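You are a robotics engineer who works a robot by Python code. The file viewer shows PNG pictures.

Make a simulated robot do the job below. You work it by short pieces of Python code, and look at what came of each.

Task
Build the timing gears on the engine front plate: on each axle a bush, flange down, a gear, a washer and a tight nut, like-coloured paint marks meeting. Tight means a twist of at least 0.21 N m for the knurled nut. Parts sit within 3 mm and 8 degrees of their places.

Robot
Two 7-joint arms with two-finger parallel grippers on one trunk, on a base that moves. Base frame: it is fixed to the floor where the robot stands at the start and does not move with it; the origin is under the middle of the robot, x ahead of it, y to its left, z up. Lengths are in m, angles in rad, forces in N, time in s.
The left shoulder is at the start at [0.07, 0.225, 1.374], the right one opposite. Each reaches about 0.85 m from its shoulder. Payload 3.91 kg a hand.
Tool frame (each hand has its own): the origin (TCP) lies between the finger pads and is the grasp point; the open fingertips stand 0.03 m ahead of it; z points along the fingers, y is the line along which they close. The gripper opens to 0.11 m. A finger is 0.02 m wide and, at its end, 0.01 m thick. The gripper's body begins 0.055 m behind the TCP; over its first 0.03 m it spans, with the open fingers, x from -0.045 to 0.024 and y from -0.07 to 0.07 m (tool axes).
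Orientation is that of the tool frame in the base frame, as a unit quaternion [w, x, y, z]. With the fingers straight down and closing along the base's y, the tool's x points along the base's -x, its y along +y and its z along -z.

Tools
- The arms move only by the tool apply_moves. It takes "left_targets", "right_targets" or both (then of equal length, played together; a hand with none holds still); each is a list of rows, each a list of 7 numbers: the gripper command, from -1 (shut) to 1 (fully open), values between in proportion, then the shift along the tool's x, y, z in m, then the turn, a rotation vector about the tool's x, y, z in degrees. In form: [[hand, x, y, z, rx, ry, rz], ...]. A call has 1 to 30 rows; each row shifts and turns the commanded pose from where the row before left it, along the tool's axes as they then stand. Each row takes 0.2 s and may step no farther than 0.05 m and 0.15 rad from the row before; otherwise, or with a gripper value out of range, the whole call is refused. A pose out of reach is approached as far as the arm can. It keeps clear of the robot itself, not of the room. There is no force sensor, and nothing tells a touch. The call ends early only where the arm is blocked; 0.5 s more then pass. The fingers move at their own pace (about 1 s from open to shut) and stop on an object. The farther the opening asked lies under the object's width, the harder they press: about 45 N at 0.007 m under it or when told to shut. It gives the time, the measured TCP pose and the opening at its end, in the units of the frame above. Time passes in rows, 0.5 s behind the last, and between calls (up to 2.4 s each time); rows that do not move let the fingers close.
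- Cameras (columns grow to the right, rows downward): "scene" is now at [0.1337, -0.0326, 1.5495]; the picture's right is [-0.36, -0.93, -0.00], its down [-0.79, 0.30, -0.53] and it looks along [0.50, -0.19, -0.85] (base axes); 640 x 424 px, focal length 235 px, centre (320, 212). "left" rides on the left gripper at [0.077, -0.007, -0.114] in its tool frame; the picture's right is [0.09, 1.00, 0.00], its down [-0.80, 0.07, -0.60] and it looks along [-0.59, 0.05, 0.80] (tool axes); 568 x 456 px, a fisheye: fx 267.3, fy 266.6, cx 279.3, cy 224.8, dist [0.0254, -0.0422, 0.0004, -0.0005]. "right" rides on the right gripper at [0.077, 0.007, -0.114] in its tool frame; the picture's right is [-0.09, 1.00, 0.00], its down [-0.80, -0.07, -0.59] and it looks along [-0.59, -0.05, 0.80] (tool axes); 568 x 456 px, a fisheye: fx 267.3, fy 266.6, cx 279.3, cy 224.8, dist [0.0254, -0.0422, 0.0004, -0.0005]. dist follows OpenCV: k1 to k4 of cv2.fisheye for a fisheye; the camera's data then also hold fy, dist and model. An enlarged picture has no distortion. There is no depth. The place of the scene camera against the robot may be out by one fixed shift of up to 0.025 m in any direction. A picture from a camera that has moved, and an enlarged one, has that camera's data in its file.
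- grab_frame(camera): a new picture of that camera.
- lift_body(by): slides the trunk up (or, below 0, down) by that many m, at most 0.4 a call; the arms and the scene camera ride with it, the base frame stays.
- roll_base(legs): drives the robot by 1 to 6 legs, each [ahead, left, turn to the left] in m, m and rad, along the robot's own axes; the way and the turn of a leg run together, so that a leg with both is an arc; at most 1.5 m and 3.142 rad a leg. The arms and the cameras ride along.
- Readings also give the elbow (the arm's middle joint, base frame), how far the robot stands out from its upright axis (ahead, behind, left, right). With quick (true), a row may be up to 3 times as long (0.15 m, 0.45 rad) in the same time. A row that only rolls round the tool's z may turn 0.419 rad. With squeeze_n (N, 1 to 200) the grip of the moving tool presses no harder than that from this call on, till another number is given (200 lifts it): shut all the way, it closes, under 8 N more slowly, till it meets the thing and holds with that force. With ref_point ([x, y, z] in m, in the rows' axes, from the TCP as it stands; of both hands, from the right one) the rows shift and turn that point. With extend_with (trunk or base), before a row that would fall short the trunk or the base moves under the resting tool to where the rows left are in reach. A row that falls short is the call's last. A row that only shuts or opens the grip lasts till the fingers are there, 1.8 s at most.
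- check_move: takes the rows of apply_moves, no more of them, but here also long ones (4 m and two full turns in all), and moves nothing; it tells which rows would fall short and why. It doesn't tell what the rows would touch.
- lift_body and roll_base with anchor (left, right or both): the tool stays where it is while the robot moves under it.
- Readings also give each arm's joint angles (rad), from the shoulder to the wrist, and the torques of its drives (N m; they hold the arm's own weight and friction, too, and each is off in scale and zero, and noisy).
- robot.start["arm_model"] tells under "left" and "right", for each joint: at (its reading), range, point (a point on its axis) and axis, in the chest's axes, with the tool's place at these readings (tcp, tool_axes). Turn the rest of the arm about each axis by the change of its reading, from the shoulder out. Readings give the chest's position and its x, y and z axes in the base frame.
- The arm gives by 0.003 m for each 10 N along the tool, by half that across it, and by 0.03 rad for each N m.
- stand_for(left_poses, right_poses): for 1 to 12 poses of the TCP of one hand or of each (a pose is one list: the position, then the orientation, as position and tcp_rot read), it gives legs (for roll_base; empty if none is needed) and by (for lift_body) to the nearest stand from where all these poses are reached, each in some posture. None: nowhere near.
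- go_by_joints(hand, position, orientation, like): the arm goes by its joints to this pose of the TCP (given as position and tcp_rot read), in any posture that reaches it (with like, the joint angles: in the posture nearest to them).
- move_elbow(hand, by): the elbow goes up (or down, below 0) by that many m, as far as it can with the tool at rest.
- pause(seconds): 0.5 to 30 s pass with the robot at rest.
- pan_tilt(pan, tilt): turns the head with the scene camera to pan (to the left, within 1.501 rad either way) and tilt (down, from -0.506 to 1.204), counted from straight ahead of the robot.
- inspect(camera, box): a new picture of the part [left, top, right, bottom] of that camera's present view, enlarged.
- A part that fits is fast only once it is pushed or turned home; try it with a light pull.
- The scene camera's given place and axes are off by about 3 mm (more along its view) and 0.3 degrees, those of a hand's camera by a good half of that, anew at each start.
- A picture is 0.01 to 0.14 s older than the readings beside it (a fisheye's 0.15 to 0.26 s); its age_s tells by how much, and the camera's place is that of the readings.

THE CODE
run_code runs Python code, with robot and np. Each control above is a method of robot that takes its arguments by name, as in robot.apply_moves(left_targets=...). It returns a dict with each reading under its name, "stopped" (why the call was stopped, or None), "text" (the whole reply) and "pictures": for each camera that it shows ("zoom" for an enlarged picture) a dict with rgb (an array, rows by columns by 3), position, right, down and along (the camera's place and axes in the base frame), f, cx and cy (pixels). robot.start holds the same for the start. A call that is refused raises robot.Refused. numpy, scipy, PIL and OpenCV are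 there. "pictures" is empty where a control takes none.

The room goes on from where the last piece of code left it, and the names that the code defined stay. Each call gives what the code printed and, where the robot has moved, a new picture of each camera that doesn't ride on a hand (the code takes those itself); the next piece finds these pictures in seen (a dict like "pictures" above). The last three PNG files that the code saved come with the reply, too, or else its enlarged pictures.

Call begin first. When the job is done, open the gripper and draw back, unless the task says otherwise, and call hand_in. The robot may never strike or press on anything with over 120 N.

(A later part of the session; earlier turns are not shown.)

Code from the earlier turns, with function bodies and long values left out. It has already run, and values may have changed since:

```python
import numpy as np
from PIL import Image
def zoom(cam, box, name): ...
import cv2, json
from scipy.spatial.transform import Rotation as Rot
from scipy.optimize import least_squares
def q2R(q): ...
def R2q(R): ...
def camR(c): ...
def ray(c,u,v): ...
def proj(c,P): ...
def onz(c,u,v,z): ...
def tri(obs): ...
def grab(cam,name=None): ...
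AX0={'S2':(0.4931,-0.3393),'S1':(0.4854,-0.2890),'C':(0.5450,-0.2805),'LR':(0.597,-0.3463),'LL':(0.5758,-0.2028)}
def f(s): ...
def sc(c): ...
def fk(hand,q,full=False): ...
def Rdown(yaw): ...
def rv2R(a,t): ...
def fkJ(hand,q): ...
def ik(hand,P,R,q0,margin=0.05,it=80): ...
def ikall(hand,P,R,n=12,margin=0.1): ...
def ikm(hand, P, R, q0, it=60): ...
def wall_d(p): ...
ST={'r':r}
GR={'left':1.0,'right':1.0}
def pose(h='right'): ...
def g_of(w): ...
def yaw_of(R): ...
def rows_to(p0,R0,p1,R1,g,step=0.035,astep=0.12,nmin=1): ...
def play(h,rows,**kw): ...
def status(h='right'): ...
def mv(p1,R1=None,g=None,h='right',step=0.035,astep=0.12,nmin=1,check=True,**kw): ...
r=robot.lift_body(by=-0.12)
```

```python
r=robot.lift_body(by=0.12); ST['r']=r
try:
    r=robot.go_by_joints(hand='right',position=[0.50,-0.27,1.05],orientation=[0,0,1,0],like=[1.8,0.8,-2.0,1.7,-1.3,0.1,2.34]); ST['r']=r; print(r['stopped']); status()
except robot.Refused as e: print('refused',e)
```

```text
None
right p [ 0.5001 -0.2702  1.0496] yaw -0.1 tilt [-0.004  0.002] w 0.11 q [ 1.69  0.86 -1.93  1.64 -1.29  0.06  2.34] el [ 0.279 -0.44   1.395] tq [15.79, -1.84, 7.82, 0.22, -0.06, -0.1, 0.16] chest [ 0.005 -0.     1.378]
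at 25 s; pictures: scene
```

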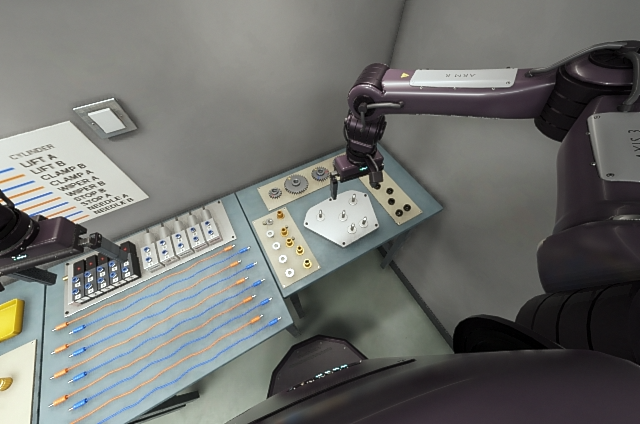

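```python
r=robot.roll_base(legs=[[0.03,-0.10,0],[0,0,0.35]]); ST['r']=r; print(r['stopped'],r['robot x, y, heading'],r['chest axes']); status(); status('left')
r=robot.lift_body(by=-0.11); ST['r']=r; status(); status('left')
r=robot.pan_tilt(pan=-0.65,tilt=1.0); ST['r']=r
c=grab('right','a.png')
```

```text
None [0.0312, -0.0998, 0.355] [[0.9393, 0.3431, -0.004], [-0.3431, 0.9393, -0.0008], [0.0035, 0.0021, 1.0]]
right p [ 0.5916 -0.1812  1.0498] yaw 19.9 tilt [-0.002  -0.0003] w 0.11 q [ 1.68  0.86 -1.93  1.64 -1.29  0.05  2.34] el [ 0.442 -0.421  1.394] tq [15.63, -1.69, 7.45, -0.35, 0.01, 0.01, 0.11] chest [ 0.034 -0.098  1.377]
left p [0.3405 0.3552 1.1499] yaw 19.6 tilt [-0.0033  0.0075] w 0.1099 q [ 2.15  1.07 -2.17  1.9  -1.41  0.22  2.33] el [0.061 0.424 1.454] tq [17.6, -4.4, 8.55, -1.46, 0.08, 0.16, -0.1] chest [ 0.034 -0.098  1.377]
right p [ 0.5917 -0.1829  0.941 ] yaw 19.9 tilt [-0.002  -0.0003] w 0.11 q [ 1.69  0.86 -1.93  1.64 -1.29  0.06  2.34] el [ 0.442 -0.418  1.284] tq [15.61, -2.07, 7.25, -0.21, 0.12, -0.03, 0.07] chest [ 0.034 -0.098  1.268]
left p [0.3406 0.3552 1.0415] yaw 19.7 tilt [-0.0033  0.0075] w 0.1099 q [ 2.15  1.07 -2.17  1.9  -1.42  0.22  2.33] el [0.064 0.423 1.347] tq [16.9, -4.12, 8.88, -2.63, 0.12, 0.03, -0.15] chest [ 0.034 -0.098  1.268]
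at 31 s; pictures: scene, a.png
```

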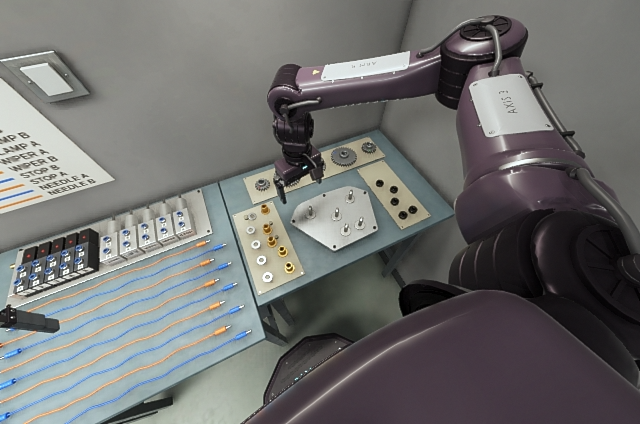

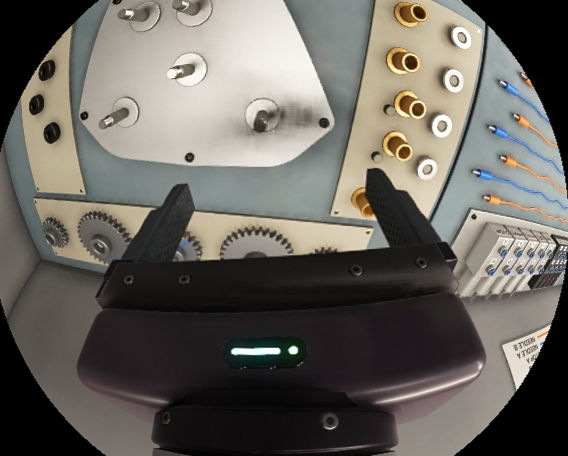

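```python
def settle(h='right',n=2):
    return play(h,[[GR[h],0,0,0,0,0,0]]*n)
CAMPOSE={}
def zoomat(P,half=48,cam='right',c=None,name=None):
    if c is None: c=grab(cam)
    u,v=proj(c,np.array(P,float))[0]; H,W=c['rgb'].shape[:2]
    u=int(round(np.clip(u,half,W-half))); v=int(round(np.clip(v,half,H-half)))
    z=robot.inspect(camera=cam,box=[u-half,v-half,u+half,v+half])['pictures']['zoom']
    z['cam']=cam
    if cam!='scene': z['tcp']=pose(cam)
    if name: Image.fromarray(z['rgb']).save(name)
    return z
def ortho(c,ctr,z,half=0.03,res=0.0001):
    n=int(round(2*half/res)); t=(np.arange(n)-(n-1)/2)*res
    X,Y=np.meshgrid(ctr[0]-t,ctr[1]-t,indexing='ij')   # up = +x, left = +y
    uv=proj(c,np.c_[X.ravel(),Y.ravel(),np.full(X.size,z)]).astype(np.float32)
    return cv2.remap(c['rgb'],uv[:,0].reshape(n,n),uv[:,1].reshape(n,n),cv2.INTER_CUBIC)
def tile(ims,cols,name):
    h=max(i.shape[0] for i in ims); w=max(i.shape[1] for i in ims); rows=-(-len(ims)//cols)
    T=np.zeros((h*rows,w*cols,3),np.uint8)
    for k,i in enumerate(ims): T[(k//cols)*h:(k//cols)*h+i.shape[0],(k%cols)*w:(k%cols)*w+i.shape[1]]=i
    Image.fromarray(T).save(name)
mv([0.55,-0.28,0.92],Rdown(np.radians(20))); settle(); status()
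c=grab('right','a.png')
zs=[zoomat([*AX0[k],0.82],c=c) for k in AX0]
tile([z['rgb'] for z in zs],3,'b.png')
tile([ortho(z,AX0[k],0.8025,0.025) for z,k in zip(zs,AX0)],3,'c.png')
print([(z['f'],z['cx'],z['cy'],z['along']) for z in zs])
```

```text
right p [ 0.5504 -0.2793  0.9192] yaw 19.8 tilt [-0.0023  0.0016] w 0.11 q [ 1.67  1.2  -1.97  1.85 -1.26 -0.05  2.21] el [ 0.383 -0.5    1.274] tq [12.01, -2.14, 7.2, 0.55, 0.05, 0.03, 0.1] chest [ 0.034 -0.099  1.268]
[(912.0, 546.8, 964.9, array([ 0.5741,  0.1532, -0.8043])), (1037.1, 234.5, 1001.3, array([ 0.5741,  0.1532, -0.8043])), (1397.8, 285.6, 745.7, array([ 0.5741,  0.1532, -0.8043])), (1332.1, 750.0, 538.8, array([ 0.5741,  0.1532, -0.8043])), (1404.7, -125.4, 458.4, array([ 0.5741,  0.1532, -0.8043]))]
at 33 s; pictures: scene, a.png, b.png, c.png
```

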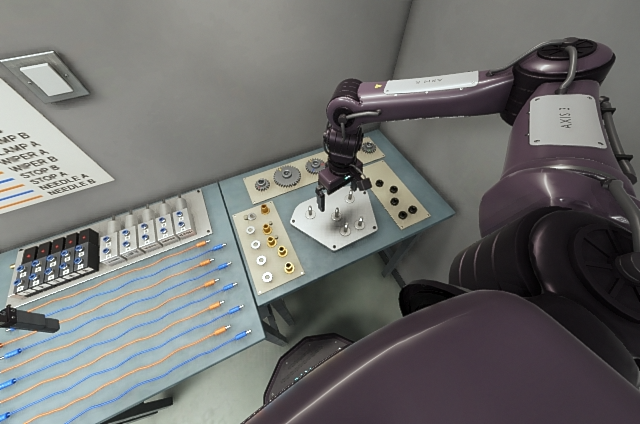

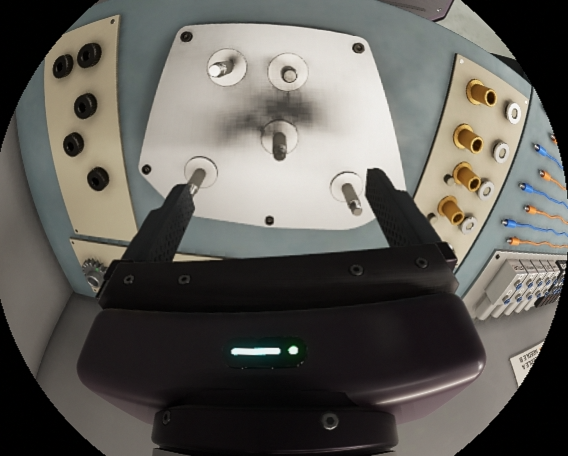

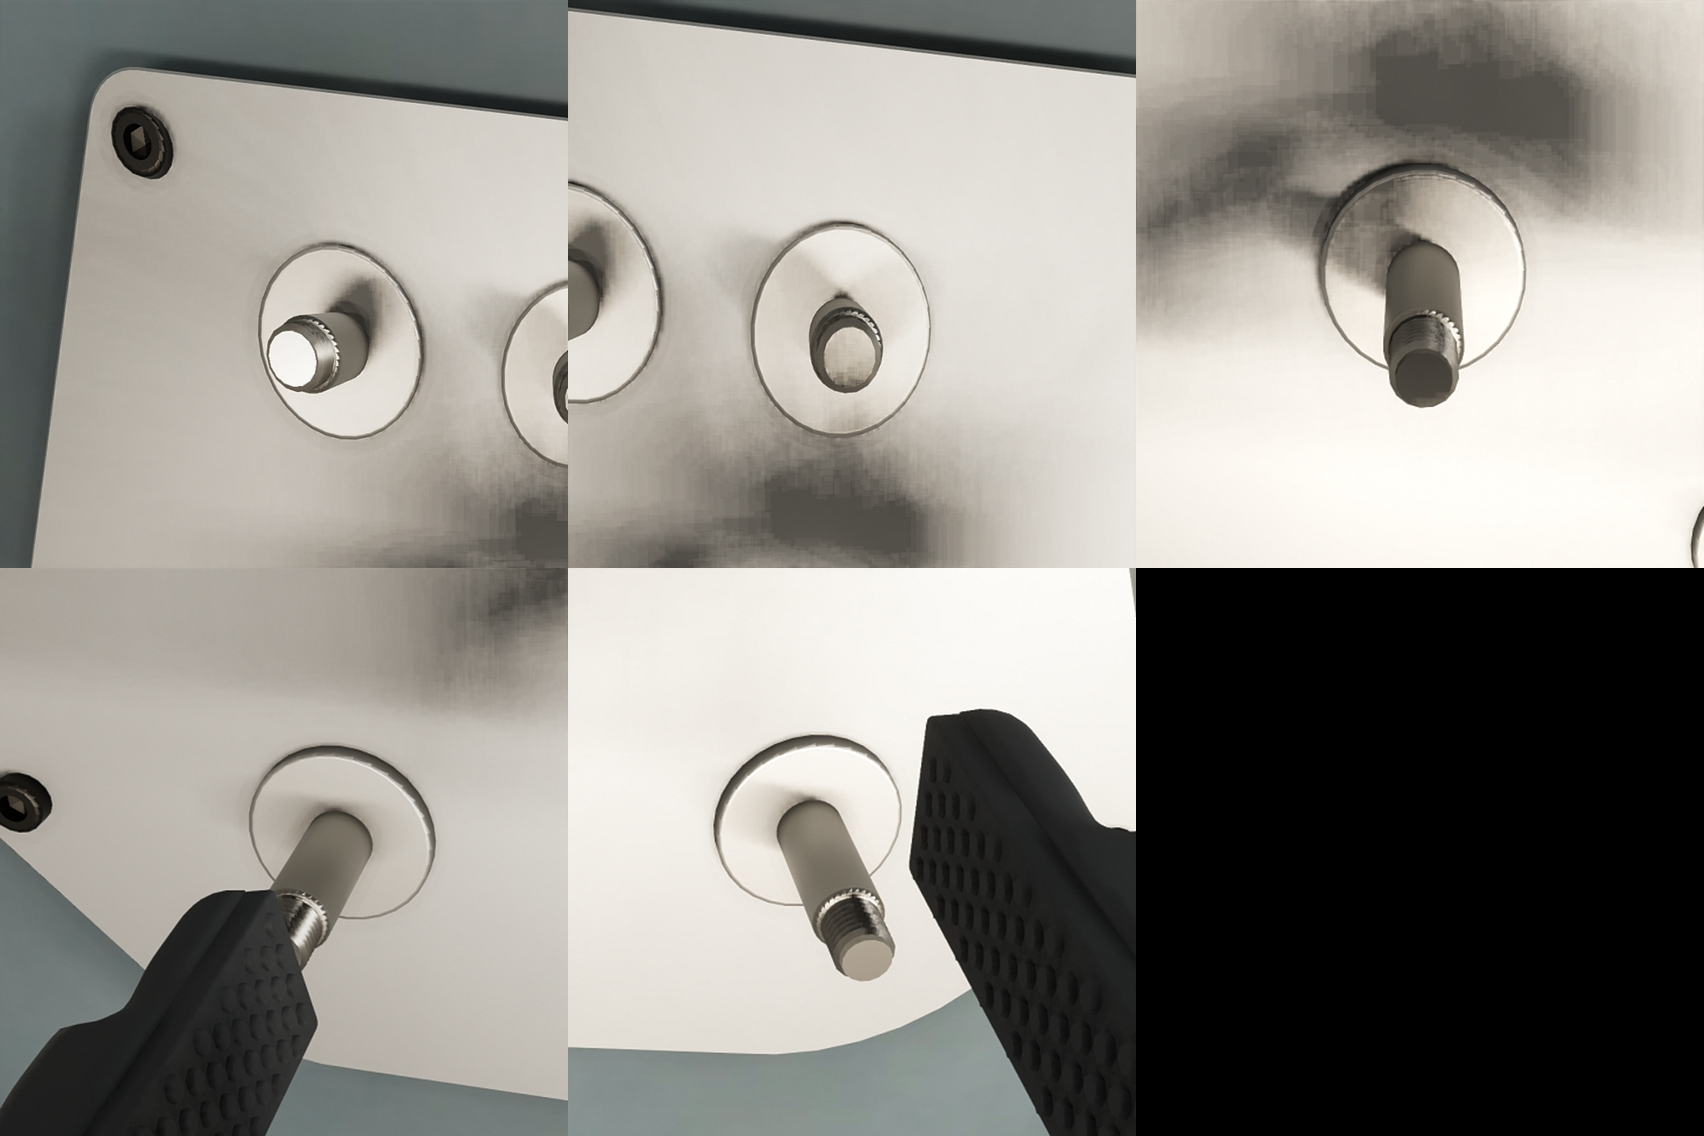

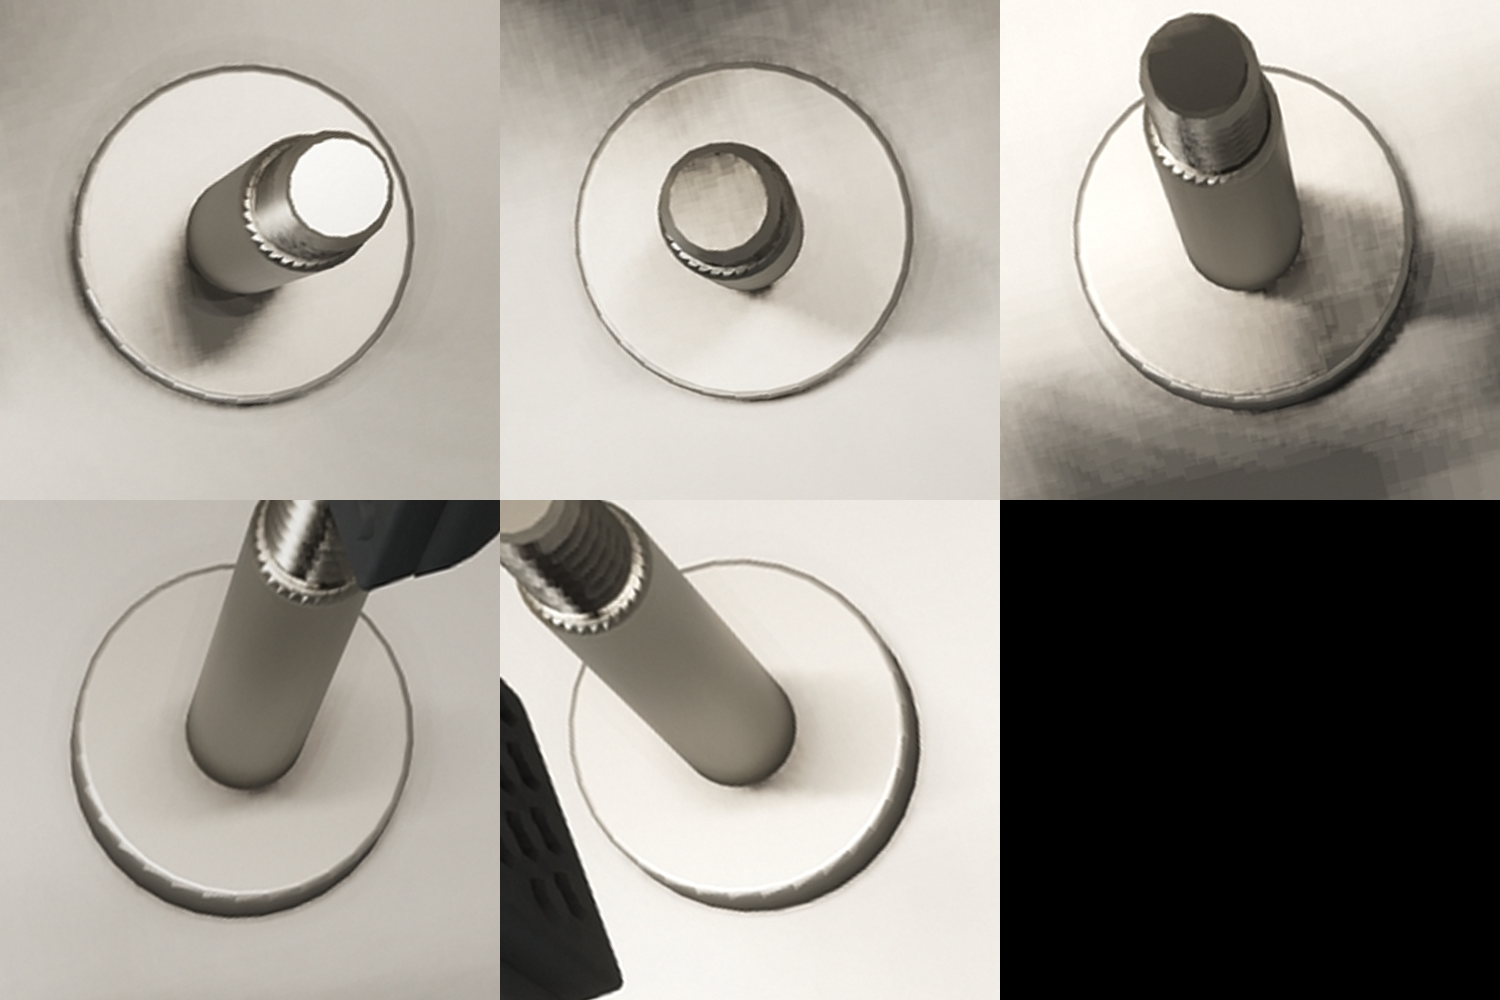

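```python
def spin(yaw_deg,h='right',astep=0.3,p1=None):
    """turn about the vertical to the absolute yaw (deg, in -20..330), level the tool, optionally move too"""
    p,R=pose(h); y0=np.degrees(yaw_of(R))
    q7=ST['r'][h+'_joint angles'][6]
    d=(yaw_deg-y0+180)%360-180
    best=min([d,d+360,d-360],key=lambda dd:max(0,abs(q7-np.radians(dd))-2.85)*100+abs(dd)*1e-3)
    n=max(1,int(np.ceil(abs(np.radians(best))/astep)))
    rows=[[GR[h],0,0,0,0,0,float(-best/n)]]*n
    return play(h,rows)
views=[]
def takeview(keys=AX0.keys(),z=0.83):
    c=grab('right'); d={'c':c,'tcp':pose(),'z':{}}
    for k in keys: d['z'][k]=zoomat([*AX0[k],z],c=c)
    views.append(d); return d
takeview()
for yw,zz in [(80,0.92),(140,0.92),(200,0.92),(260,0.92),(305,0.92),(290,0.892),(230,0.892),(170,0.892),(110,0.892),(50,0.892),(0,0.892)]:
    spin(yw); mv([0.5465,-0.28,zz],Rdown(np.radians(yw))); settle(); status(); takeview()
tile([ortho(v['z']['C'],AX0['C'],0.847,0.0125) for v in views],6,'a.png')
```

```text
right p [ 0.5464 -0.2781  0.919 ] yaw 80.0 tilt [-0.0002 -0.0028] w 0.11 q [ 1.78  1.19 -2.09  1.87 -1.24 -0.02  1.18] el [ 0.386 -0.501  1.281] tq [12.02, -3.04, 7.22, 0.62, -0.01, -0.05, 0.13] chest [ 0.034 -0.098  1.262]
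right p [ 0.5461 -0.2791  0.9209] yaw 139.8 tilt [0.0044 0.0005] w 0.11 q [ 1.8   1.19 -2.13  1.87 -1.22 -0.02  0.14] el [ 0.384 -0.498  1.286] tq [11.99, -2.88, 7.41, 0.5, 0.06, -0.04, 0.13] chest [ 0.032 -0.098  1.266]
right p [ 0.5459 -0.2803  0.9219] yaw -160.1 tilt [-0.002  -0.0003] w 0.11 q [ 1.9   1.17 -2.23  1.88 -1.2   0.01 -0.9 ] el [ 0.387 -0.499  1.292] tq [11.87, -3.97, 7.1, 0.31, 0.01, -0.03, 0.16] chest [ 0.035 -0.098  1.26 ]
right p [ 0.5465 -0.2802  0.92  ] yaw -100.2 tilt [-0.0026  0.0031] w 0.11 q [ 1.89  1.18 -2.22  1.88 -1.2   0.01 -1.95] el [ 0.384 -0.498  1.287] tq [11.97, -3.64, 7.2, 0.23, 0.07, -0.01, 0.13] chest [ 0.034 -0.097  1.26 ]
right p [ 0.5453 -0.2802  0.9194] yaw -54.9 tilt [0.0045 0.0044] w 0.11 q [ 1.91  1.17 -2.26  1.89 -1.17  0.   -2.73] el [ 0.386 -0.497  1.298] tq [11.82, -4.04, 7.04, 0.55, 0.04, -0.02, 0.12] chest [ 0.034 -0.098  1.264]
right p [ 0.5442 -0.2787  0.8921] yaw -70.0 tilt [0. 0.] w 0.11 q [ 1.76  1.16 -2.18  1.84 -1.13 -0.04 -2.48] el [ 0.39  -0.492  1.281] tq [12.49, -2.74, 7.02, 0.72, 0.04, 0.0, 0.14] chest [ 0.034 -0.098  1.266]
right p [ 0.5463 -0.2814  0.8923] yaw -129.7 tilt [ 0.0027 -0.001 ] w 0.11 q [ 1.66  1.18 -2.04  1.83 -1.18 -0.07 -1.47] el [ 0.39  -0.497  1.27 ] tq [12.06, -1.72, 7.16, 1.0, 0.09, -0.03, 0.13] chest [ 0.034 -0.098  1.265]
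right p [ 0.5467 -0.2794  0.8927] yaw 170.2 tilt [-0.0038  0.0023] w 0.11 q [ 1.57  1.19 -1.95  1.81 -1.2  -0.09 -0.44] el [ 0.384 -0.497  1.264] tq [12.29, -0.66, 7.15, 0.81, 0.04, -0.05, 0.1] chest [ 0.034 -0.099  1.27 ]
right p [ 0.5485 -0.2803  0.8912] yaw 110.0 tilt [-0.0046 -0.0066] w 0.11 q [ 1.48  1.19 -1.85  1.8  -1.23 -0.11  0.6 ] el [ 0.39  -0.497  1.255] tq [11.75, -0.22, 7.03, 1.11, 0.07, -0.09, 0.16] chest [ 0.035 -0.098  1.271]
right p [ 0.5472 -0.2801  0.8903] yaw 50.0 tilt [0.0018 0.0008] w 0.11 q [ 1.4   1.2  -1.75  1.8  -1.24 -0.14  1.63] el [ 0.384 -0.499  1.25 ] tq [11.94, 1.15, 7.3, 1.48, -0.01, -0.01, 0.1] chest [ 0.034 -0.098  1.276]
right p [ 0.547  -0.2805  0.8929] yaw -0.2 tilt [-0.004  0.004] w 0.11 q [ 1.31  1.21 -1.65  1.79 -1.28 -0.15  2.49] el [ 0.38  -0.503  1.243] tq [12.08, 1.99, 7.24, 1.52, 0.07, -0.02, 0.11] chest [ 0.034 -0.098  1.276]
at 57 s; pictures: scene, a.png
```

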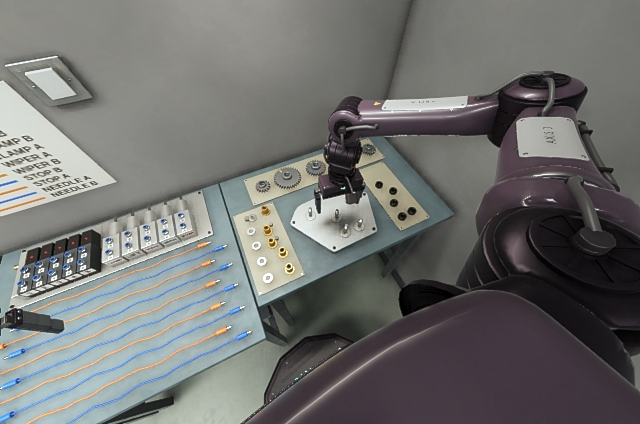

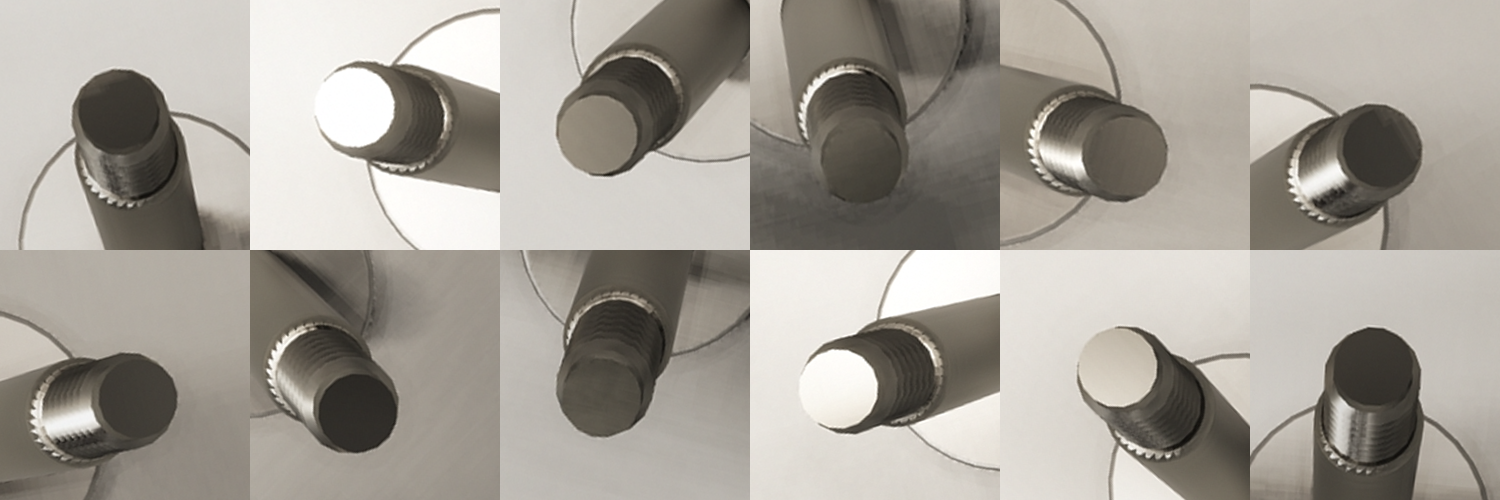

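```python
from scipy import ndimage as ndi
def px2xy(i,j,ctr,n,res): return np.array([ctr[0]-(i-(n-1)/2)*res, ctr[1]-(j-(n-1)/2)*res])
def xy2px(p,ctr,n,res): return ((n-1)/2-(p[0]-ctr[0])/res,(n-1)/2-(p[1]-ctr[1])/res)
def hough(im,rad,search,mode='edge',sig=1.2,clip=4.0,angs=None,sign=0):
    """rad in px; returns (i,j,score)"""
    g=im.astype(np.float32); g=g.mean(2) if g.ndim==3 else g
    n=g.shape[0]; c0=(n-1)/2
    th=np.linspace(0,2*np.pi,120,endpoint=False) if angs is None else angs
    ci,cj=np.cos(th),np.sin(th)
    if mode=='edge':
        gi=ndi.gaussian_filter(g,sig,order=(1,0)); gj=ndi.gaussian_filter(g,sig,order=(0,1))
    else:
        L=ndi.gaussian_filter(g,sig)-ndi.gaussian_filter(g,sig*3)
    def score(I,J):
        ii=I[:,None]+rad*ci; jj=J[:,None]+rad*cj
        if mode=='edge':
            a=ndi.map_coordinates(gi,[ii,jj],order=1); b=ndi.map_coordinates(gj,[ii,jj],order=1)
            rr=a*ci+b*cj; tt=np.abs(-a*cj+b*ci)
            v=(np.abs(rr) if sign==0 else sign*rr)-tt
        else: v=-ndi.map_coordinates(L,[ii,jj],order=1)
        return np.arcsinh(np.maximum(v,0)/clip*2).mean(1)
    t=np.arange(-search,search+.1,1.0); I,J=[a.ravel()+c0 for a in np.meshgrid(t,t,indexing='ij')]
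    s=score(I,J); k=s.argmax(); t=np.arange(-1,1.01,0.2)
    I,J=[a.ravel() for a in np.meshgrid(I[k]+t,J[k]+t,indexing='ij')]; s=score(I,J); k=s.argmax()
    return I[k],J[k],s[k]
def findc(c,ctr,z,rad,search=0.004,res=0.0001,mode='edge',rads=None,**kw):
    half=rad+search+0.003
    im=ortho(c,ctr,z,half,res); n=im.shape[0]; best=None
    for rr in (rads if rads is not None else [rad]):
        i,j,s=hough(im,rr/res,search/res,mode,**kw)
        if best is None or s>best[2]: best=(i,j,s,rr)
    i,j,s,rr=best; vis=im.copy()
    for a in np.linspace(0,2*np.pi,48,endpoint=False):
        cv2.circle(vis,(int(round(j+rr/res*np.sin(a))),int(round(i+rr/res*np.cos(a)))),1,(255,0,0),-1)
    return np.r_[px2xy(i,j,ctr,n,res),z],s,rr,vis
obs=[]; vis=[]
for vi,v in enumerate(views):
    for k in AX0:
        P,s,rr,im=findc(v['z'][k],AX0[k],0.847,0.004,search=0.005,clip=2.0)
        obs.append((vi,k+'t',v['z'][k],P,s)); cv2.putText(im,'%d%s %.2f'%(vi,k,s),(2,14),0,0.5,(0,0,255),1); vis.append(im[::1,::1])
tile([cv2.resize(i,(160,160)) for i in vis],10,'a.png')
```

```text
at 57 s; pictures: a.png
```

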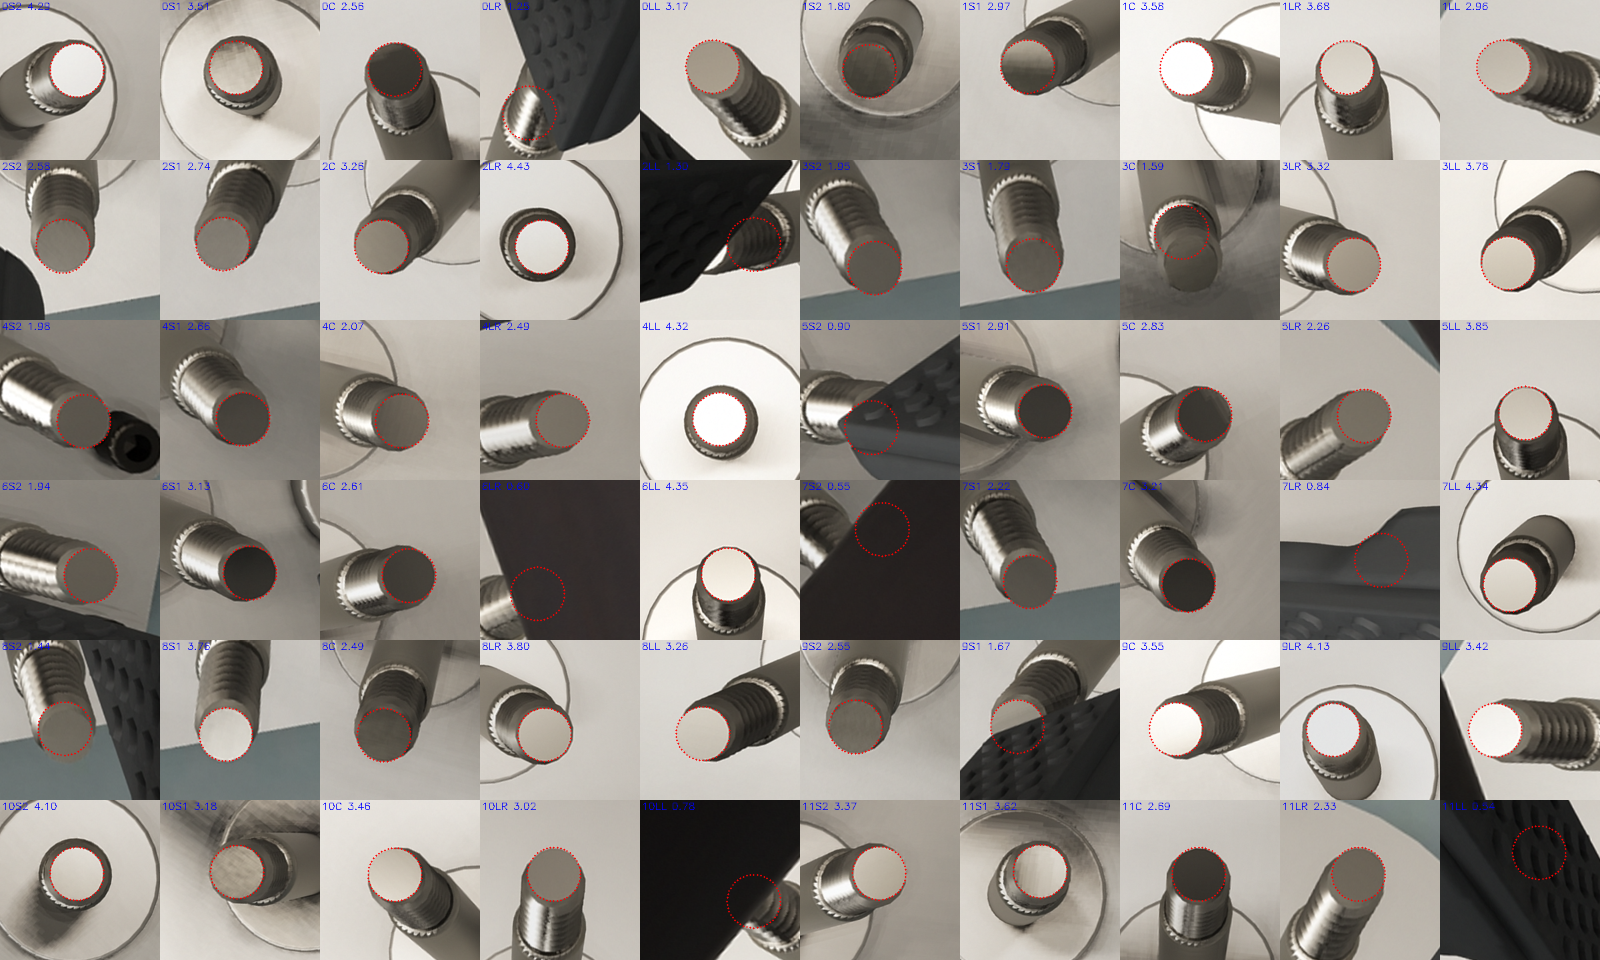

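```python
obs=[o for o in obs if o[4]>1.75]
vis=[]
for vi,v in enumerate(views):
    for k in AX0:
        P,s,rr,im=findc(v['z'][k],AX0[k],0.8025,0.0167,search=0.005,res=0.00015,mode='ridge',clip=6.0)
        cv2.putText(im,'%d%s %.2f'%(vi,k,s),(2,24),0,0.9,(0,0,255),2); vis.append(im)
        obs.append((vi,k+'b',v['z'][k],P,s))
tile([cv2.resize(i,(160,160),interpolation=cv2.INTER_AREA) for i in vis],10,'a.png')
def corr(c,x,noise=None):
    d=dict(c); R=camR(c); R2=R@Rot.from_rotvec(x[:3]).as_matrix(); p=np.array(c['position'])+R@x[3:6]
    if noise is not None:
        tcp=np.array(c['position'])+R@np.array([0,0,0.138]); Rn=Rot.from_rotvec(noise[:3]).as_matrix()
        p=tcp+Rn@(p-tcp)+noise[3:6]; R2=Rn@R2
    d['position']=p; d['right'],d['down'],d['along']=R2.T; return d
keys=list(AX0)
def bundle(obs,nv):
    uv=[proj(o[2],o[3])[0] for o in obs]
    def f(x):
        out=[]
        for o,u in zip(obs,uv):
            k=keys.index(o[1][:-1]); P=np.r_[x[6+2*k:8+2*k],x[16] if o[1][-1]=='t' else x[17]]
            c=corr(o[2],x[:6],x[18+6*o[0]:24+6*o[0]])
            out.append((onz(c,*u,P[2])-P)[:2]/(0.00012 if o[1][-1]=='t' else 0.00025))
        nz=x[18:].reshape(-1,6)
        return np.r_[np.ravel(out),(nz[:,:3]/0.0015).ravel(),(nz[:,3:]/0.0003).ravel(),x[:3]/0.004,x[3:6]/0.002]
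    x0=np.r_[np.zeros(6),np.ravel([AX0[k] for k in keys]),0.847,0.8025,np.zeros(6*nv)]
    s=least_squares(f,x0,loss='soft_l1',x_scale=1e-3,max_nfev=25); return s
ob=[o for o in obs if o[1][-1]=='t' or o[4]>1.3]
s=bundle(ob,len(views)); x=s.x
print('cam',x[:6]*1000); print({k:x[6+2*i:8+2*i] for i,k in enumerate(keys)},x[16:18]); print(x[18:].reshape(-1,6)*1000)
res=s.fun[:2*len(ob)].reshape(-1,2); print(np.round(np.linalg.norm(res,axis=1),1))
cov=np.linalg.inv(s.jac.T@s.jac); print('sd',np.sqrt(np.diag(cov))[:18]*1000)
```

```text
cam [ 1.2809  0.3032 -0.2503  1.403  -2.0211 -1.2042]
{'S2': array([ 0.4913, -0.3392]), 'S1': array([ 0.4838, -0.2883]), 'C': array([ 0.5437, -0.2795]), 'LR': array([ 0.5963, -0.3461]), 'LL': array([ 0.575 , -0.2008])} [0.8448 0.7993]
[[-1.0724  0.5582  0.7008 -0.6024 -0.5947 -0.239 ]
 [ 0.0886  0.5539  0.0022 -1.038   0.3055 -0.184 ]
 [-0.2731  0.8501  0.2638 -0.3628  0.4392  0.1682]
 [-0.0528  0.2651  0.5969  0.3167  0.5463 -0.5618]
 [-1.3759  0.7453  0.0855  0.0598 -0.0892 -0.1115]
 [-0.6409 -0.9823  1.2226  0.3754 -0.325   0.5996]
 [ 0.1449 -0.4142  0.4501  0.0961  0.3557 -0.0131]
 [-0.518  -0.5806 -0.1366  0.5321 -0.67    0.4653]
 [ 0.2129 -1.0476 -0.1352 -0.3024  0.3894 -0.2636]
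 [-0.5944 -1.2417 -1.6253  1.1423 -0.9948  0.4132]
 [-0.1657 -0.0188 -1.5196  0.1284  0.3338 -0.0406]
 [-0.4219  0.2619 -0.4968 -0.6308 -0.7819  0.0553]]
[0.2 0.1 0.5 0.3 3.2 0.4 0.8 0.9 0.3 0.4 0.5 0.1 0.4 0.7 0.6 0.7 0.2 0.5 0.4 0.5 0.1 0.2 0.3 0.2 0.4 0.4 0.6 0.1 0.1 0.3 0.2 0.4 0.3 1.  0.4 0.4 0.7 0.7 0.8
 0.5 0.8 0.4 0.4 0.1 0.5 0.7 0.3 0.2 0.1 0.4 0.3 1.1 0.4 0.6 0.5 0.3 0.2 0.5 1.2 0.3 0.8 0.  0.2 0.6 5.8 5.3 0.8 0.6 0.8 6.2 4.3 0.5 0.6 0.3 0.3 0.9 0.8 0.5
 0.8 6.6 0.5 0.7 0.6 0.4 0.2 0.6 0.5 1.3 0.5 0.2 0.7 0.5 0.4 0.4 0.1 1.2 0.5 0.6 0.7 0.2 0.8 0.4 0.3 0.8 0.5 0.2]
sd [0.8571 2.4525 3.2439 0.3863 1.792  2.2268 0.5832 0.6182 0.5988 0.3225 0.1674 0.1925 0.5651 0.6707 0.4531 0.7731 3.2803 3.5269]
at 57 s; pictures: a.png
```

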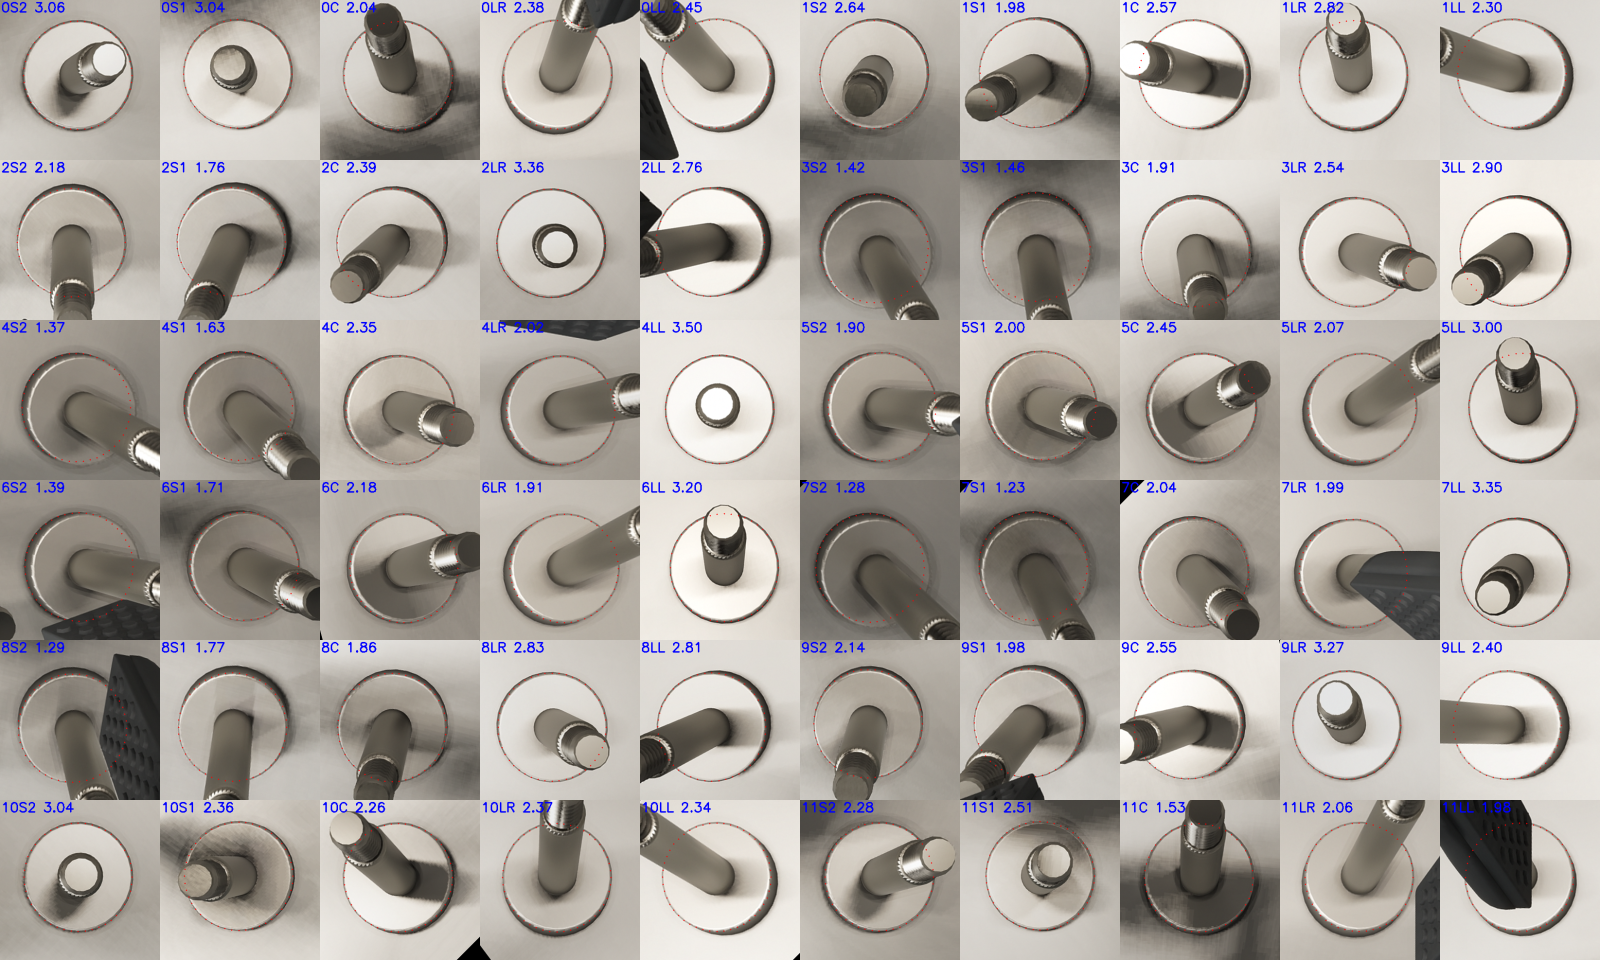

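```python
def Rtilt(yaw,tx=0,ty=0): return Rdown(np.radians(yaw))@Rot.from_rotvec(np.radians([tx,ty,0])).as_matrix()
n0=len(views)
for P,yw,tx,ty in [((0.5465,-0.28,0.93),10,0,0),((0.47,-0.29,0.93),10,0,0),((0.52,-0.19,0.94),10,0,0),((0.62,-0.24,0.96),10,0,0),((0.60,-0.36,0.95),10,0,0),((0.53,-0.36,0.94),10,0,0),((0.55,-0.28,0.92),10,0,25),((0.55,-0.28,0.92),10,0,-18),((0.55,-0.28,0.92),10,18,0),((0.55,-0.28,0.92),10,-15,0),((0.55,-0.28,0.93),10,0,0)]:
    ok=mv(P,Rtilt(yw,tx,ty))
    if not ok: continue
    settle(); status(); takeview()
for vi in range(n0,len(views)):
    v=views[vi]
    for k in AX0:
        P,s_,rr,im=findc(v['z'][k],AX0[k],0.847,0.004,search=0.005,clip=2.0)
        if s_>1.9: obs.append((vi,k+'t',v['z'][k],P,s_))
        P,s_,rr,im=findc(v['z'][k],AX0[k],0.8025,0.0167,search=0.005,res=0.00015,mode='ridge',clip=6.0)
        obs.append((vi,k+'b',v['z'][k],P,s_))
```

```text
right p [ 0.5461 -0.2791  0.9308] yaw 10.4 tilt [-0.0002  0.002 ] w 0.11 q [ 1.38  1.24 -1.58  1.86 -1.4  -0.12  2.35] el [ 0.375 -0.507  1.247] tq [12.14, 0.83, 7.61, 1.1, -0.05, 0.03, 0.09] chest [ 0.034 -0.098  1.269]
right p [ 0.47   -0.2897  0.929 ] yaw 10.0 tilt [-0.0002  0.002 ] w 0.11 q [ 1.31  1.41 -1.57  2.15 -1.38 -0.17  2.47] el [ 0.336 -0.539  1.249] tq [9.15, 2.24, 6.78, 1.92, 0.02, 0.06, 0.09] chest [ 0.034 -0.097  1.269]
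right p [ 0.5208 -0.1899  0.9386] yaw 9.8 tilt [ 0.0007 -0.008 ] w 0.11 q [ 1.62  1.   -1.84  1.93 -1.35 -0.06  2.67] el [ 0.421 -0.452  1.269] tq [13.42, -1.01, 7.39, 1.01, 0.01, -0.02, 0.12] chest [ 0.033 -0.097  1.267]
right p [ 0.6202 -0.2402  0.9609] yaw 9.9 tilt [0.0016 0.0042] w 0.11 q [ 1.79  0.97 -2.01  1.58 -1.3   0.12  2.35] el [ 0.425 -0.447  1.3  ] tq [14.95, -2.73, 7.53, -0.33, 0.02, -0.04, 0.17] chest [ 0.035 -0.097  1.268]
right p [ 0.6    -0.361   0.9506] yaw 10.0 tilt [-0.0002  0.002 ] w 0.11 q [ 1.87  1.28 -2.1   1.64 -1.32  0.07  2.1 ] el [ 0.367 -0.519  1.286] tq [11.9, -4.26, 7.54, -0.03, 0.04, -0.01, 0.13] chest [ 0.034 -0.099  1.266]
right p [ 0.5306 -0.3596  0.9402] yaw 10.0 tilt [-0.0002  0.002 ] w 0.11 q [ 1.86  1.47 -2.08  1.92 -1.34 -0.05  2.18] el [ 0.321 -0.55   1.27 ] tq [9.17, -4.61, 7.2, 0.56, 0.06, 0.01, 0.14] chest [ 0.033 -0.099  1.266]
right p [ 0.5503 -0.2807  0.9187] yaw 9.7 tilt [-0.4108 -0.0806] w 0.11 q [ 1.76  0.83 -2.24  1.43 -1.41  0.48  2.23] el [ 0.445 -0.414  1.293] tq [15.82, -2.3, 5.91, -1.01, -0.67, 0.24, 0.13] chest [ 0.035 -0.098  1.264]
right p [ 0.5492 -0.2786  0.9194] yaw 9.9 tilt [0.2966 0.0556] w 0.11 q [ 1.84  1.38 -2.2   2.09 -1.   -0.36  2.36] el [ 0.343 -0.537  1.274] tq [10.08, -3.05, 7.11, 1.58, 0.45, -0.16, 0.12] chest [ 0.034 -0.098  1.264]
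right p [ 0.5493 -0.2798  0.9217] yaw 10.2 tilt [ 0.0625 -0.3037] w 0.11 q [ 1.79  0.94 -2.17  1.84 -1.4  -0.15  2.63] el [ 0.429 -0.44   1.295] tq [13.47, -2.88, 6.63, 0.02, -0.48, -0.18, 0.1] chest [ 0.034 -0.098  1.265]
right p [ 0.5495 -0.28    0.9183] yaw 10.2 tilt [-0.0465  0.2545] w 0.11 q [ 1.81  1.33 -2.15  1.83 -1.06  0.18  2.23] el [ 0.355 -0.528  1.272] tq [11.1, -3.67, 7.55, 0.81, 0.32, 0.18, 0.12] chest [ 0.035 -0.099  1.264]
right p [ 0.55   -0.2795  0.9315] yaw 10.0 tilt [-0.0065  0.0055] w 0.11 q [ 1.84  1.19 -2.13  1.87 -1.24  0.01  2.4 ] el [ 0.385 -0.5    1.29 ] tq [11.86, -3.69, 7.25, 0.38, 0.02, 0.02, 0.11] chest [ 0.035 -0.099  1.264]
at 80 s; pictures: scene, 270_zoom.png, 271_zoom.png, 272_zoom.png
```

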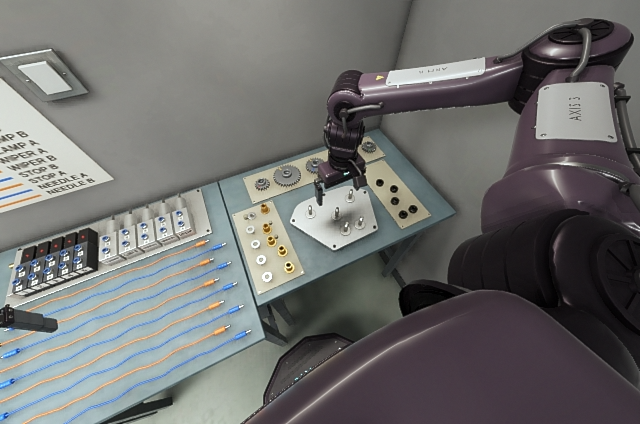

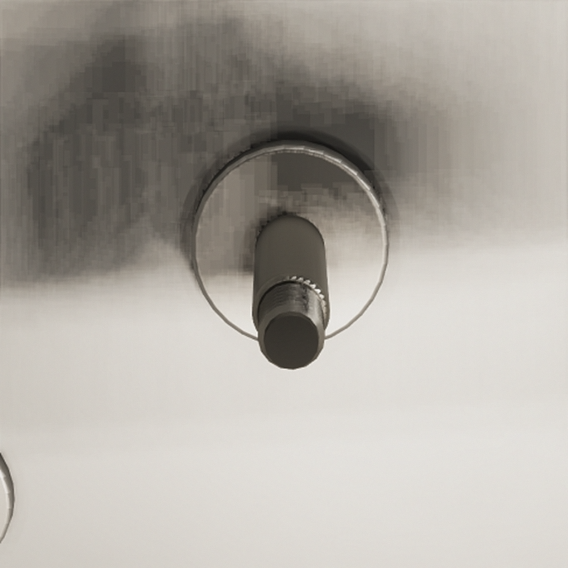

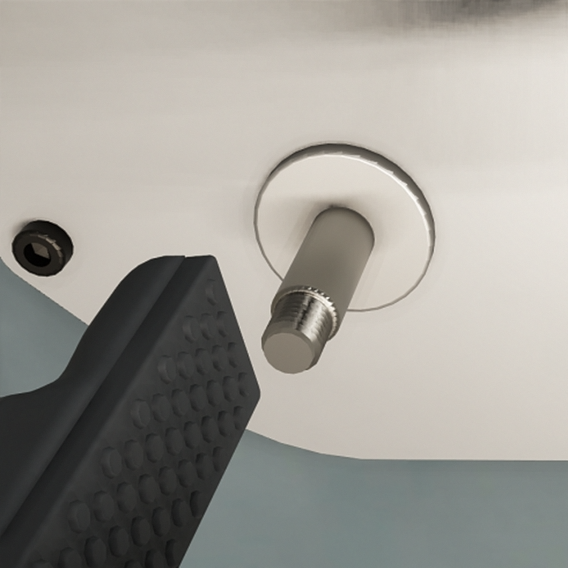

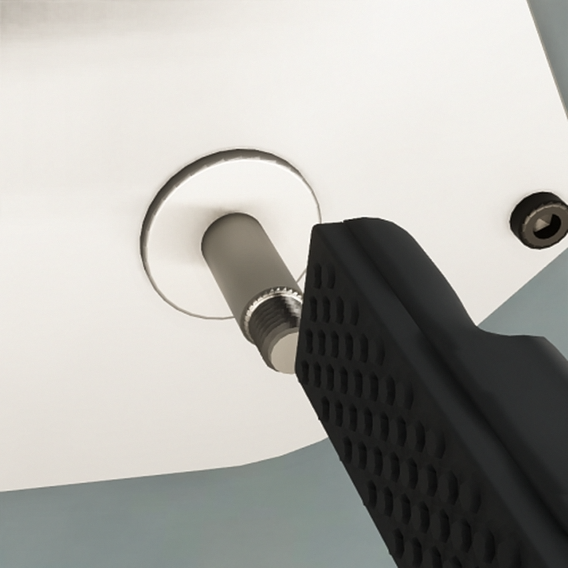

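```python
def bundle(obs,nv):
    dirs=[camR(o[2]).T@ray(o[2],*proj(o[2],o[3])[0]) for o in obs]
    Rs=np.array([camR(o[2]) for o in obs]); ps=np.array([o[2]['position'] for o in obs]); dirs=np.array(dirs)
    vi=np.array([o[0] for o in obs]); ki=np.array([keys.index(o[1][:-1]) for o in obs]); top=np.array([o[1][-1]=='t' for o in obs])
    def f(x):
        nz=x[18:].reshape(-1,6); Rn=Rot.from_rotvec(nz[:,:3]).as_matrix()[vi]
        d=np.einsum('nij,nj->ni',Rn@Rs,dirs@Rot.from_rotvec(x[:3]).as_matrix().T)
        tcp=ps+Rs[:,:,2]*0.138; p=ps+Rs@x[3:6]; p=tcp+np.einsum('nij,nj->ni',Rn,p-tcp)+nz[vi,3:]
        z=np.where(top,x[16],x[17]); Q=p+d*((z-p[:,2])/d[:,2])[:,None]
        out=(Q[:,:2]-x[6:16].reshape(5,2)[ki])/np.where(top,0.0001,0.0002)[:,None]
        return np.r_[np.arcsinh(out.ravel()/1.5)*1.5,(nz[:,:3]/0.001).ravel(),(nz[:,3:]/0.0005).ravel(),x[:3]/0.003,x[3:6]/0.002]
    x0=np.r_[np.zeros(6),np.ravel([AX0[k] for k in keys]),0.847,0.8025,np.zeros(6*nv)]
    return least_squares(f,x0,x_scale=1e-3,max_nfev=200)
ob=[o for o in obs if o[1][-1]=='t' or o[4]>1.8]
for it in range(2):
    s=bundle(ob,len(views)); x=s.x
    res=np.linalg.norm(s.fun[:2*len(ob)].reshape(-1,2),axis=1)
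    if it==0: ob=[o for o,e in zip(ob,res) if e<2.0]
print('cam',x[:6]*1000); print({k:x[6+2*i:8+2*i] for i,k in enumerate(keys)},x[16:18]); print(x[18:].reshape(-1,6)*1000)
print(len(ob),np.round(res,1))
cov=np.linalg.inv(s.jac.T@s.jac); print('sd',np.sqrt(np.diag(cov))[:18]*1000)
XC=x[:6].copy(); AX={k:x[6+2*i:8+2*i].copy() for i,k in enumerate(keys)}; ZT,ZB=x[16:18]
for a,b in [('C','S1'),('S1','S2'),('C','LR'),('C','LL'),('C','S2')]:
    d=AX[b]-AX[a]; print(a,b,np.linalg.norm(d)*1000,np.degrees(np.arctan2(d[1],d[0])))
```

```text
cam [ 0.9272 -0.415  -0.0794  1.4308 -0.9892 -1.0258]
{'S2': array([ 0.4919, -0.3383]), 'S1': array([ 0.4845, -0.2881]), 'C': array([ 0.5437, -0.2794]), 'LR': array([ 0.5956, -0.3451]), 'LL': array([ 0.5746, -0.2016])} [0.8475 0.8028]
[[-0.3897  0.2905  0.9153 -0.7851 -0.4391 -0.3153]
 [-0.1469  0.329   0.1635 -1.2757  0.4698 -0.2204]
 [-0.2775  0.582   0.5739 -0.5262  0.5138  0.1377]
 [ 0.1395 -0.0661  0.6946  0.2584  0.616  -0.6854]
 [-0.2971  0.0592  0.3     0.0309 -0.022  -0.2094]
 [-0.1985 -0.3658  1.2913  0.4511 -0.1299  0.5507]
 [ 0.3383 -0.4109  0.5085  0.1277  0.5282  0.2367]
 [-0.2424 -0.4084  0.0525  0.549  -0.5784  0.7594]
 [ 0.1446 -0.4076  0.011  -0.4195  0.4967 -0.0788]
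 [-0.533  -0.4466 -0.9638  1.0028 -0.8738  0.68  ]
 [-0.029   0.0751 -0.8284 -0.0149  0.5577  0.1965]
 [ 0.099   0.2411  0.0312 -0.7404 -0.5525  0.3094]
 [ 0.4747 -0.2977 -2.3854 -0.2303 -0.08    0.056 ]
 [-0.9736  0.1891  0.2757  0.6533 -1.123  -0.6103]
 [ 0.3075 -0.5963  0.2313  0.2631  0.1995  0.7508]
 [-0.1769 -0.1806  0.3277  0.0703  0.8386  0.2799]
 [-0.1182 -0.1562  0.3297 -0.3659 -0.3107 -0.0187]
 [ 0.3401  0.5869 -1.2967 -0.9563  0.2634  0.0832]
 [-0.3146 -0.0603  0.4095  0.1671 -0.3752 -0.7218]
 [ 0.1841 -0.068  -1.0066  1.1202 -0.03   -0.7112]
 [-0.0359  0.0681  0.5476 -0.8076  0.6777 -0.0762]
 [ 0.2008 -0.3411 -0.2779  0.9441  0.3621  0.4037]
 [-0.6599 -0.3418  0.1272  0.4855 -1.0107 -0.7962]]
185 [0.1 0.1 0.3 0.6 0.2 0.8 0.8 0.3 0.3 0.3 0.2 0.9 0.2 0.5 0.9 0.5 0.4 0.1 0.6 0.2 0.2 0.5 0.2 0.1 0.8 0.4 0.6 0.3 0.4 0.1 0.4 0.3 0.8 0.6 0.2 0.9 1.  0.9 0.4
 1.  0.3 0.6 0.2 0.5 1.  0.3 0.2 0.3 0.6 0.4 1.3 0.3 0.6 0.6 0.2 0.  0.7 1.1 0.5 0.2 0.3 0.8 0.9 0.6 0.8 0.9 0.5 0.5 0.5 1.2 1.1 0.5 1.1 1.  0.9 0.6 0.4 0.8
 0.5 0.7 0.1 0.7 0.4 0.3 0.6 0.2 1.3 0.5 0.6 0.9 0.2 0.6 0.8 0.3 0.5 0.7 1.2 2.  0.5 1.6 2.4 1.4 2.3 0.9 0.5 0.4 0.5 0.2 0.8 0.5 0.8 0.2 0.8 0.2 0.8 0.1 0.5
 0.5 0.5 0.6 0.8 0.9 1.5 0.7 0.4 0.5 0.8 0.4 0.4 0.3 0.2 0.7 0.1 0.9 0.2 1.  1.5 0.4 0.9 0.5 0.5 1.  0.1 0.  0.6 0.6 0.4 1.7 0.7 0.4 0.7 0.5 0.1 0.2 0.3 0.2
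 0.6 0.6 0.3 0.1 0.9 0.5 0.2 0.5 0.8 0.4 0.5 1.  0.7 0.4 0.3 0.5 0.6 0.7 1.  0.5 0.5 0.4 0.6 0.3 0.5 0.6 0.2 0.  0.5]
sd [0.4807 1.0316 1.3612 0.191  0.4435 0.6567 0.2023 0.2031 0.1928 0.1593 0.1217 0.1213 0.1981 0.2113 0.1913 0.2318 0.7422 0.7799]
C S1 59.78842948648349 -171.65169385739034
S1 S2 50.79871460819612 -81.66813301951203
C LR 83.72722427549697 -51.657781159879406
C LL 83.6981086029871 68.30908718239581
C S2 78.46597061044844 -131.30598549728202
at 80 s; pictures: none, as the robot has not moved
```

```python
def C_(c): return corr(c,XC)
def look(P,half=48,c=None): 
    if c is None: c=grab('right')
    return C_(zoomat(P,half,c=c))
BU=[(0.641,-0.0642),(0.5651,-0.0577),(0.5186,-0.0629),(0.479,-0.088),(0.4235,-0.0957)]
WA=[(0.6287,-0.0201),(0.5796,-0.0082),(0.5249,-0.0165),(0.4709,-0.0243),(0.4168,-0.0322)]
mv([0.52,-0.06,0.92],Rdown(np.radians(100))); settle(); status()
c1=grab('right','a.png')
zb1=[look([*b,0.80],c=c1) for b in BU]; zw1=[look([*b,0.795],c=c1) for b in WA]
tile([z['rgb'] for z in zb1],3,'b.png'); tile([z['rgb'] for z in zw1],3,'c.png')
```

```text
right p [ 0.5223 -0.0606  0.9194] yaw 99.8 tilt [ 0.0035 -0.0082] w 0.11 q [ 1.76  0.5  -2.1   1.72 -1.12  0.1   1.37] el [ 0.47  -0.314  1.308] tq [17.01, -1.38, 7.03, -0.74, -0.07, 0.05, 0.1] chest [ 0.034 -0.095  1.266]
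at 85 s; pictures: scene, a.png, b.png, c.png
```

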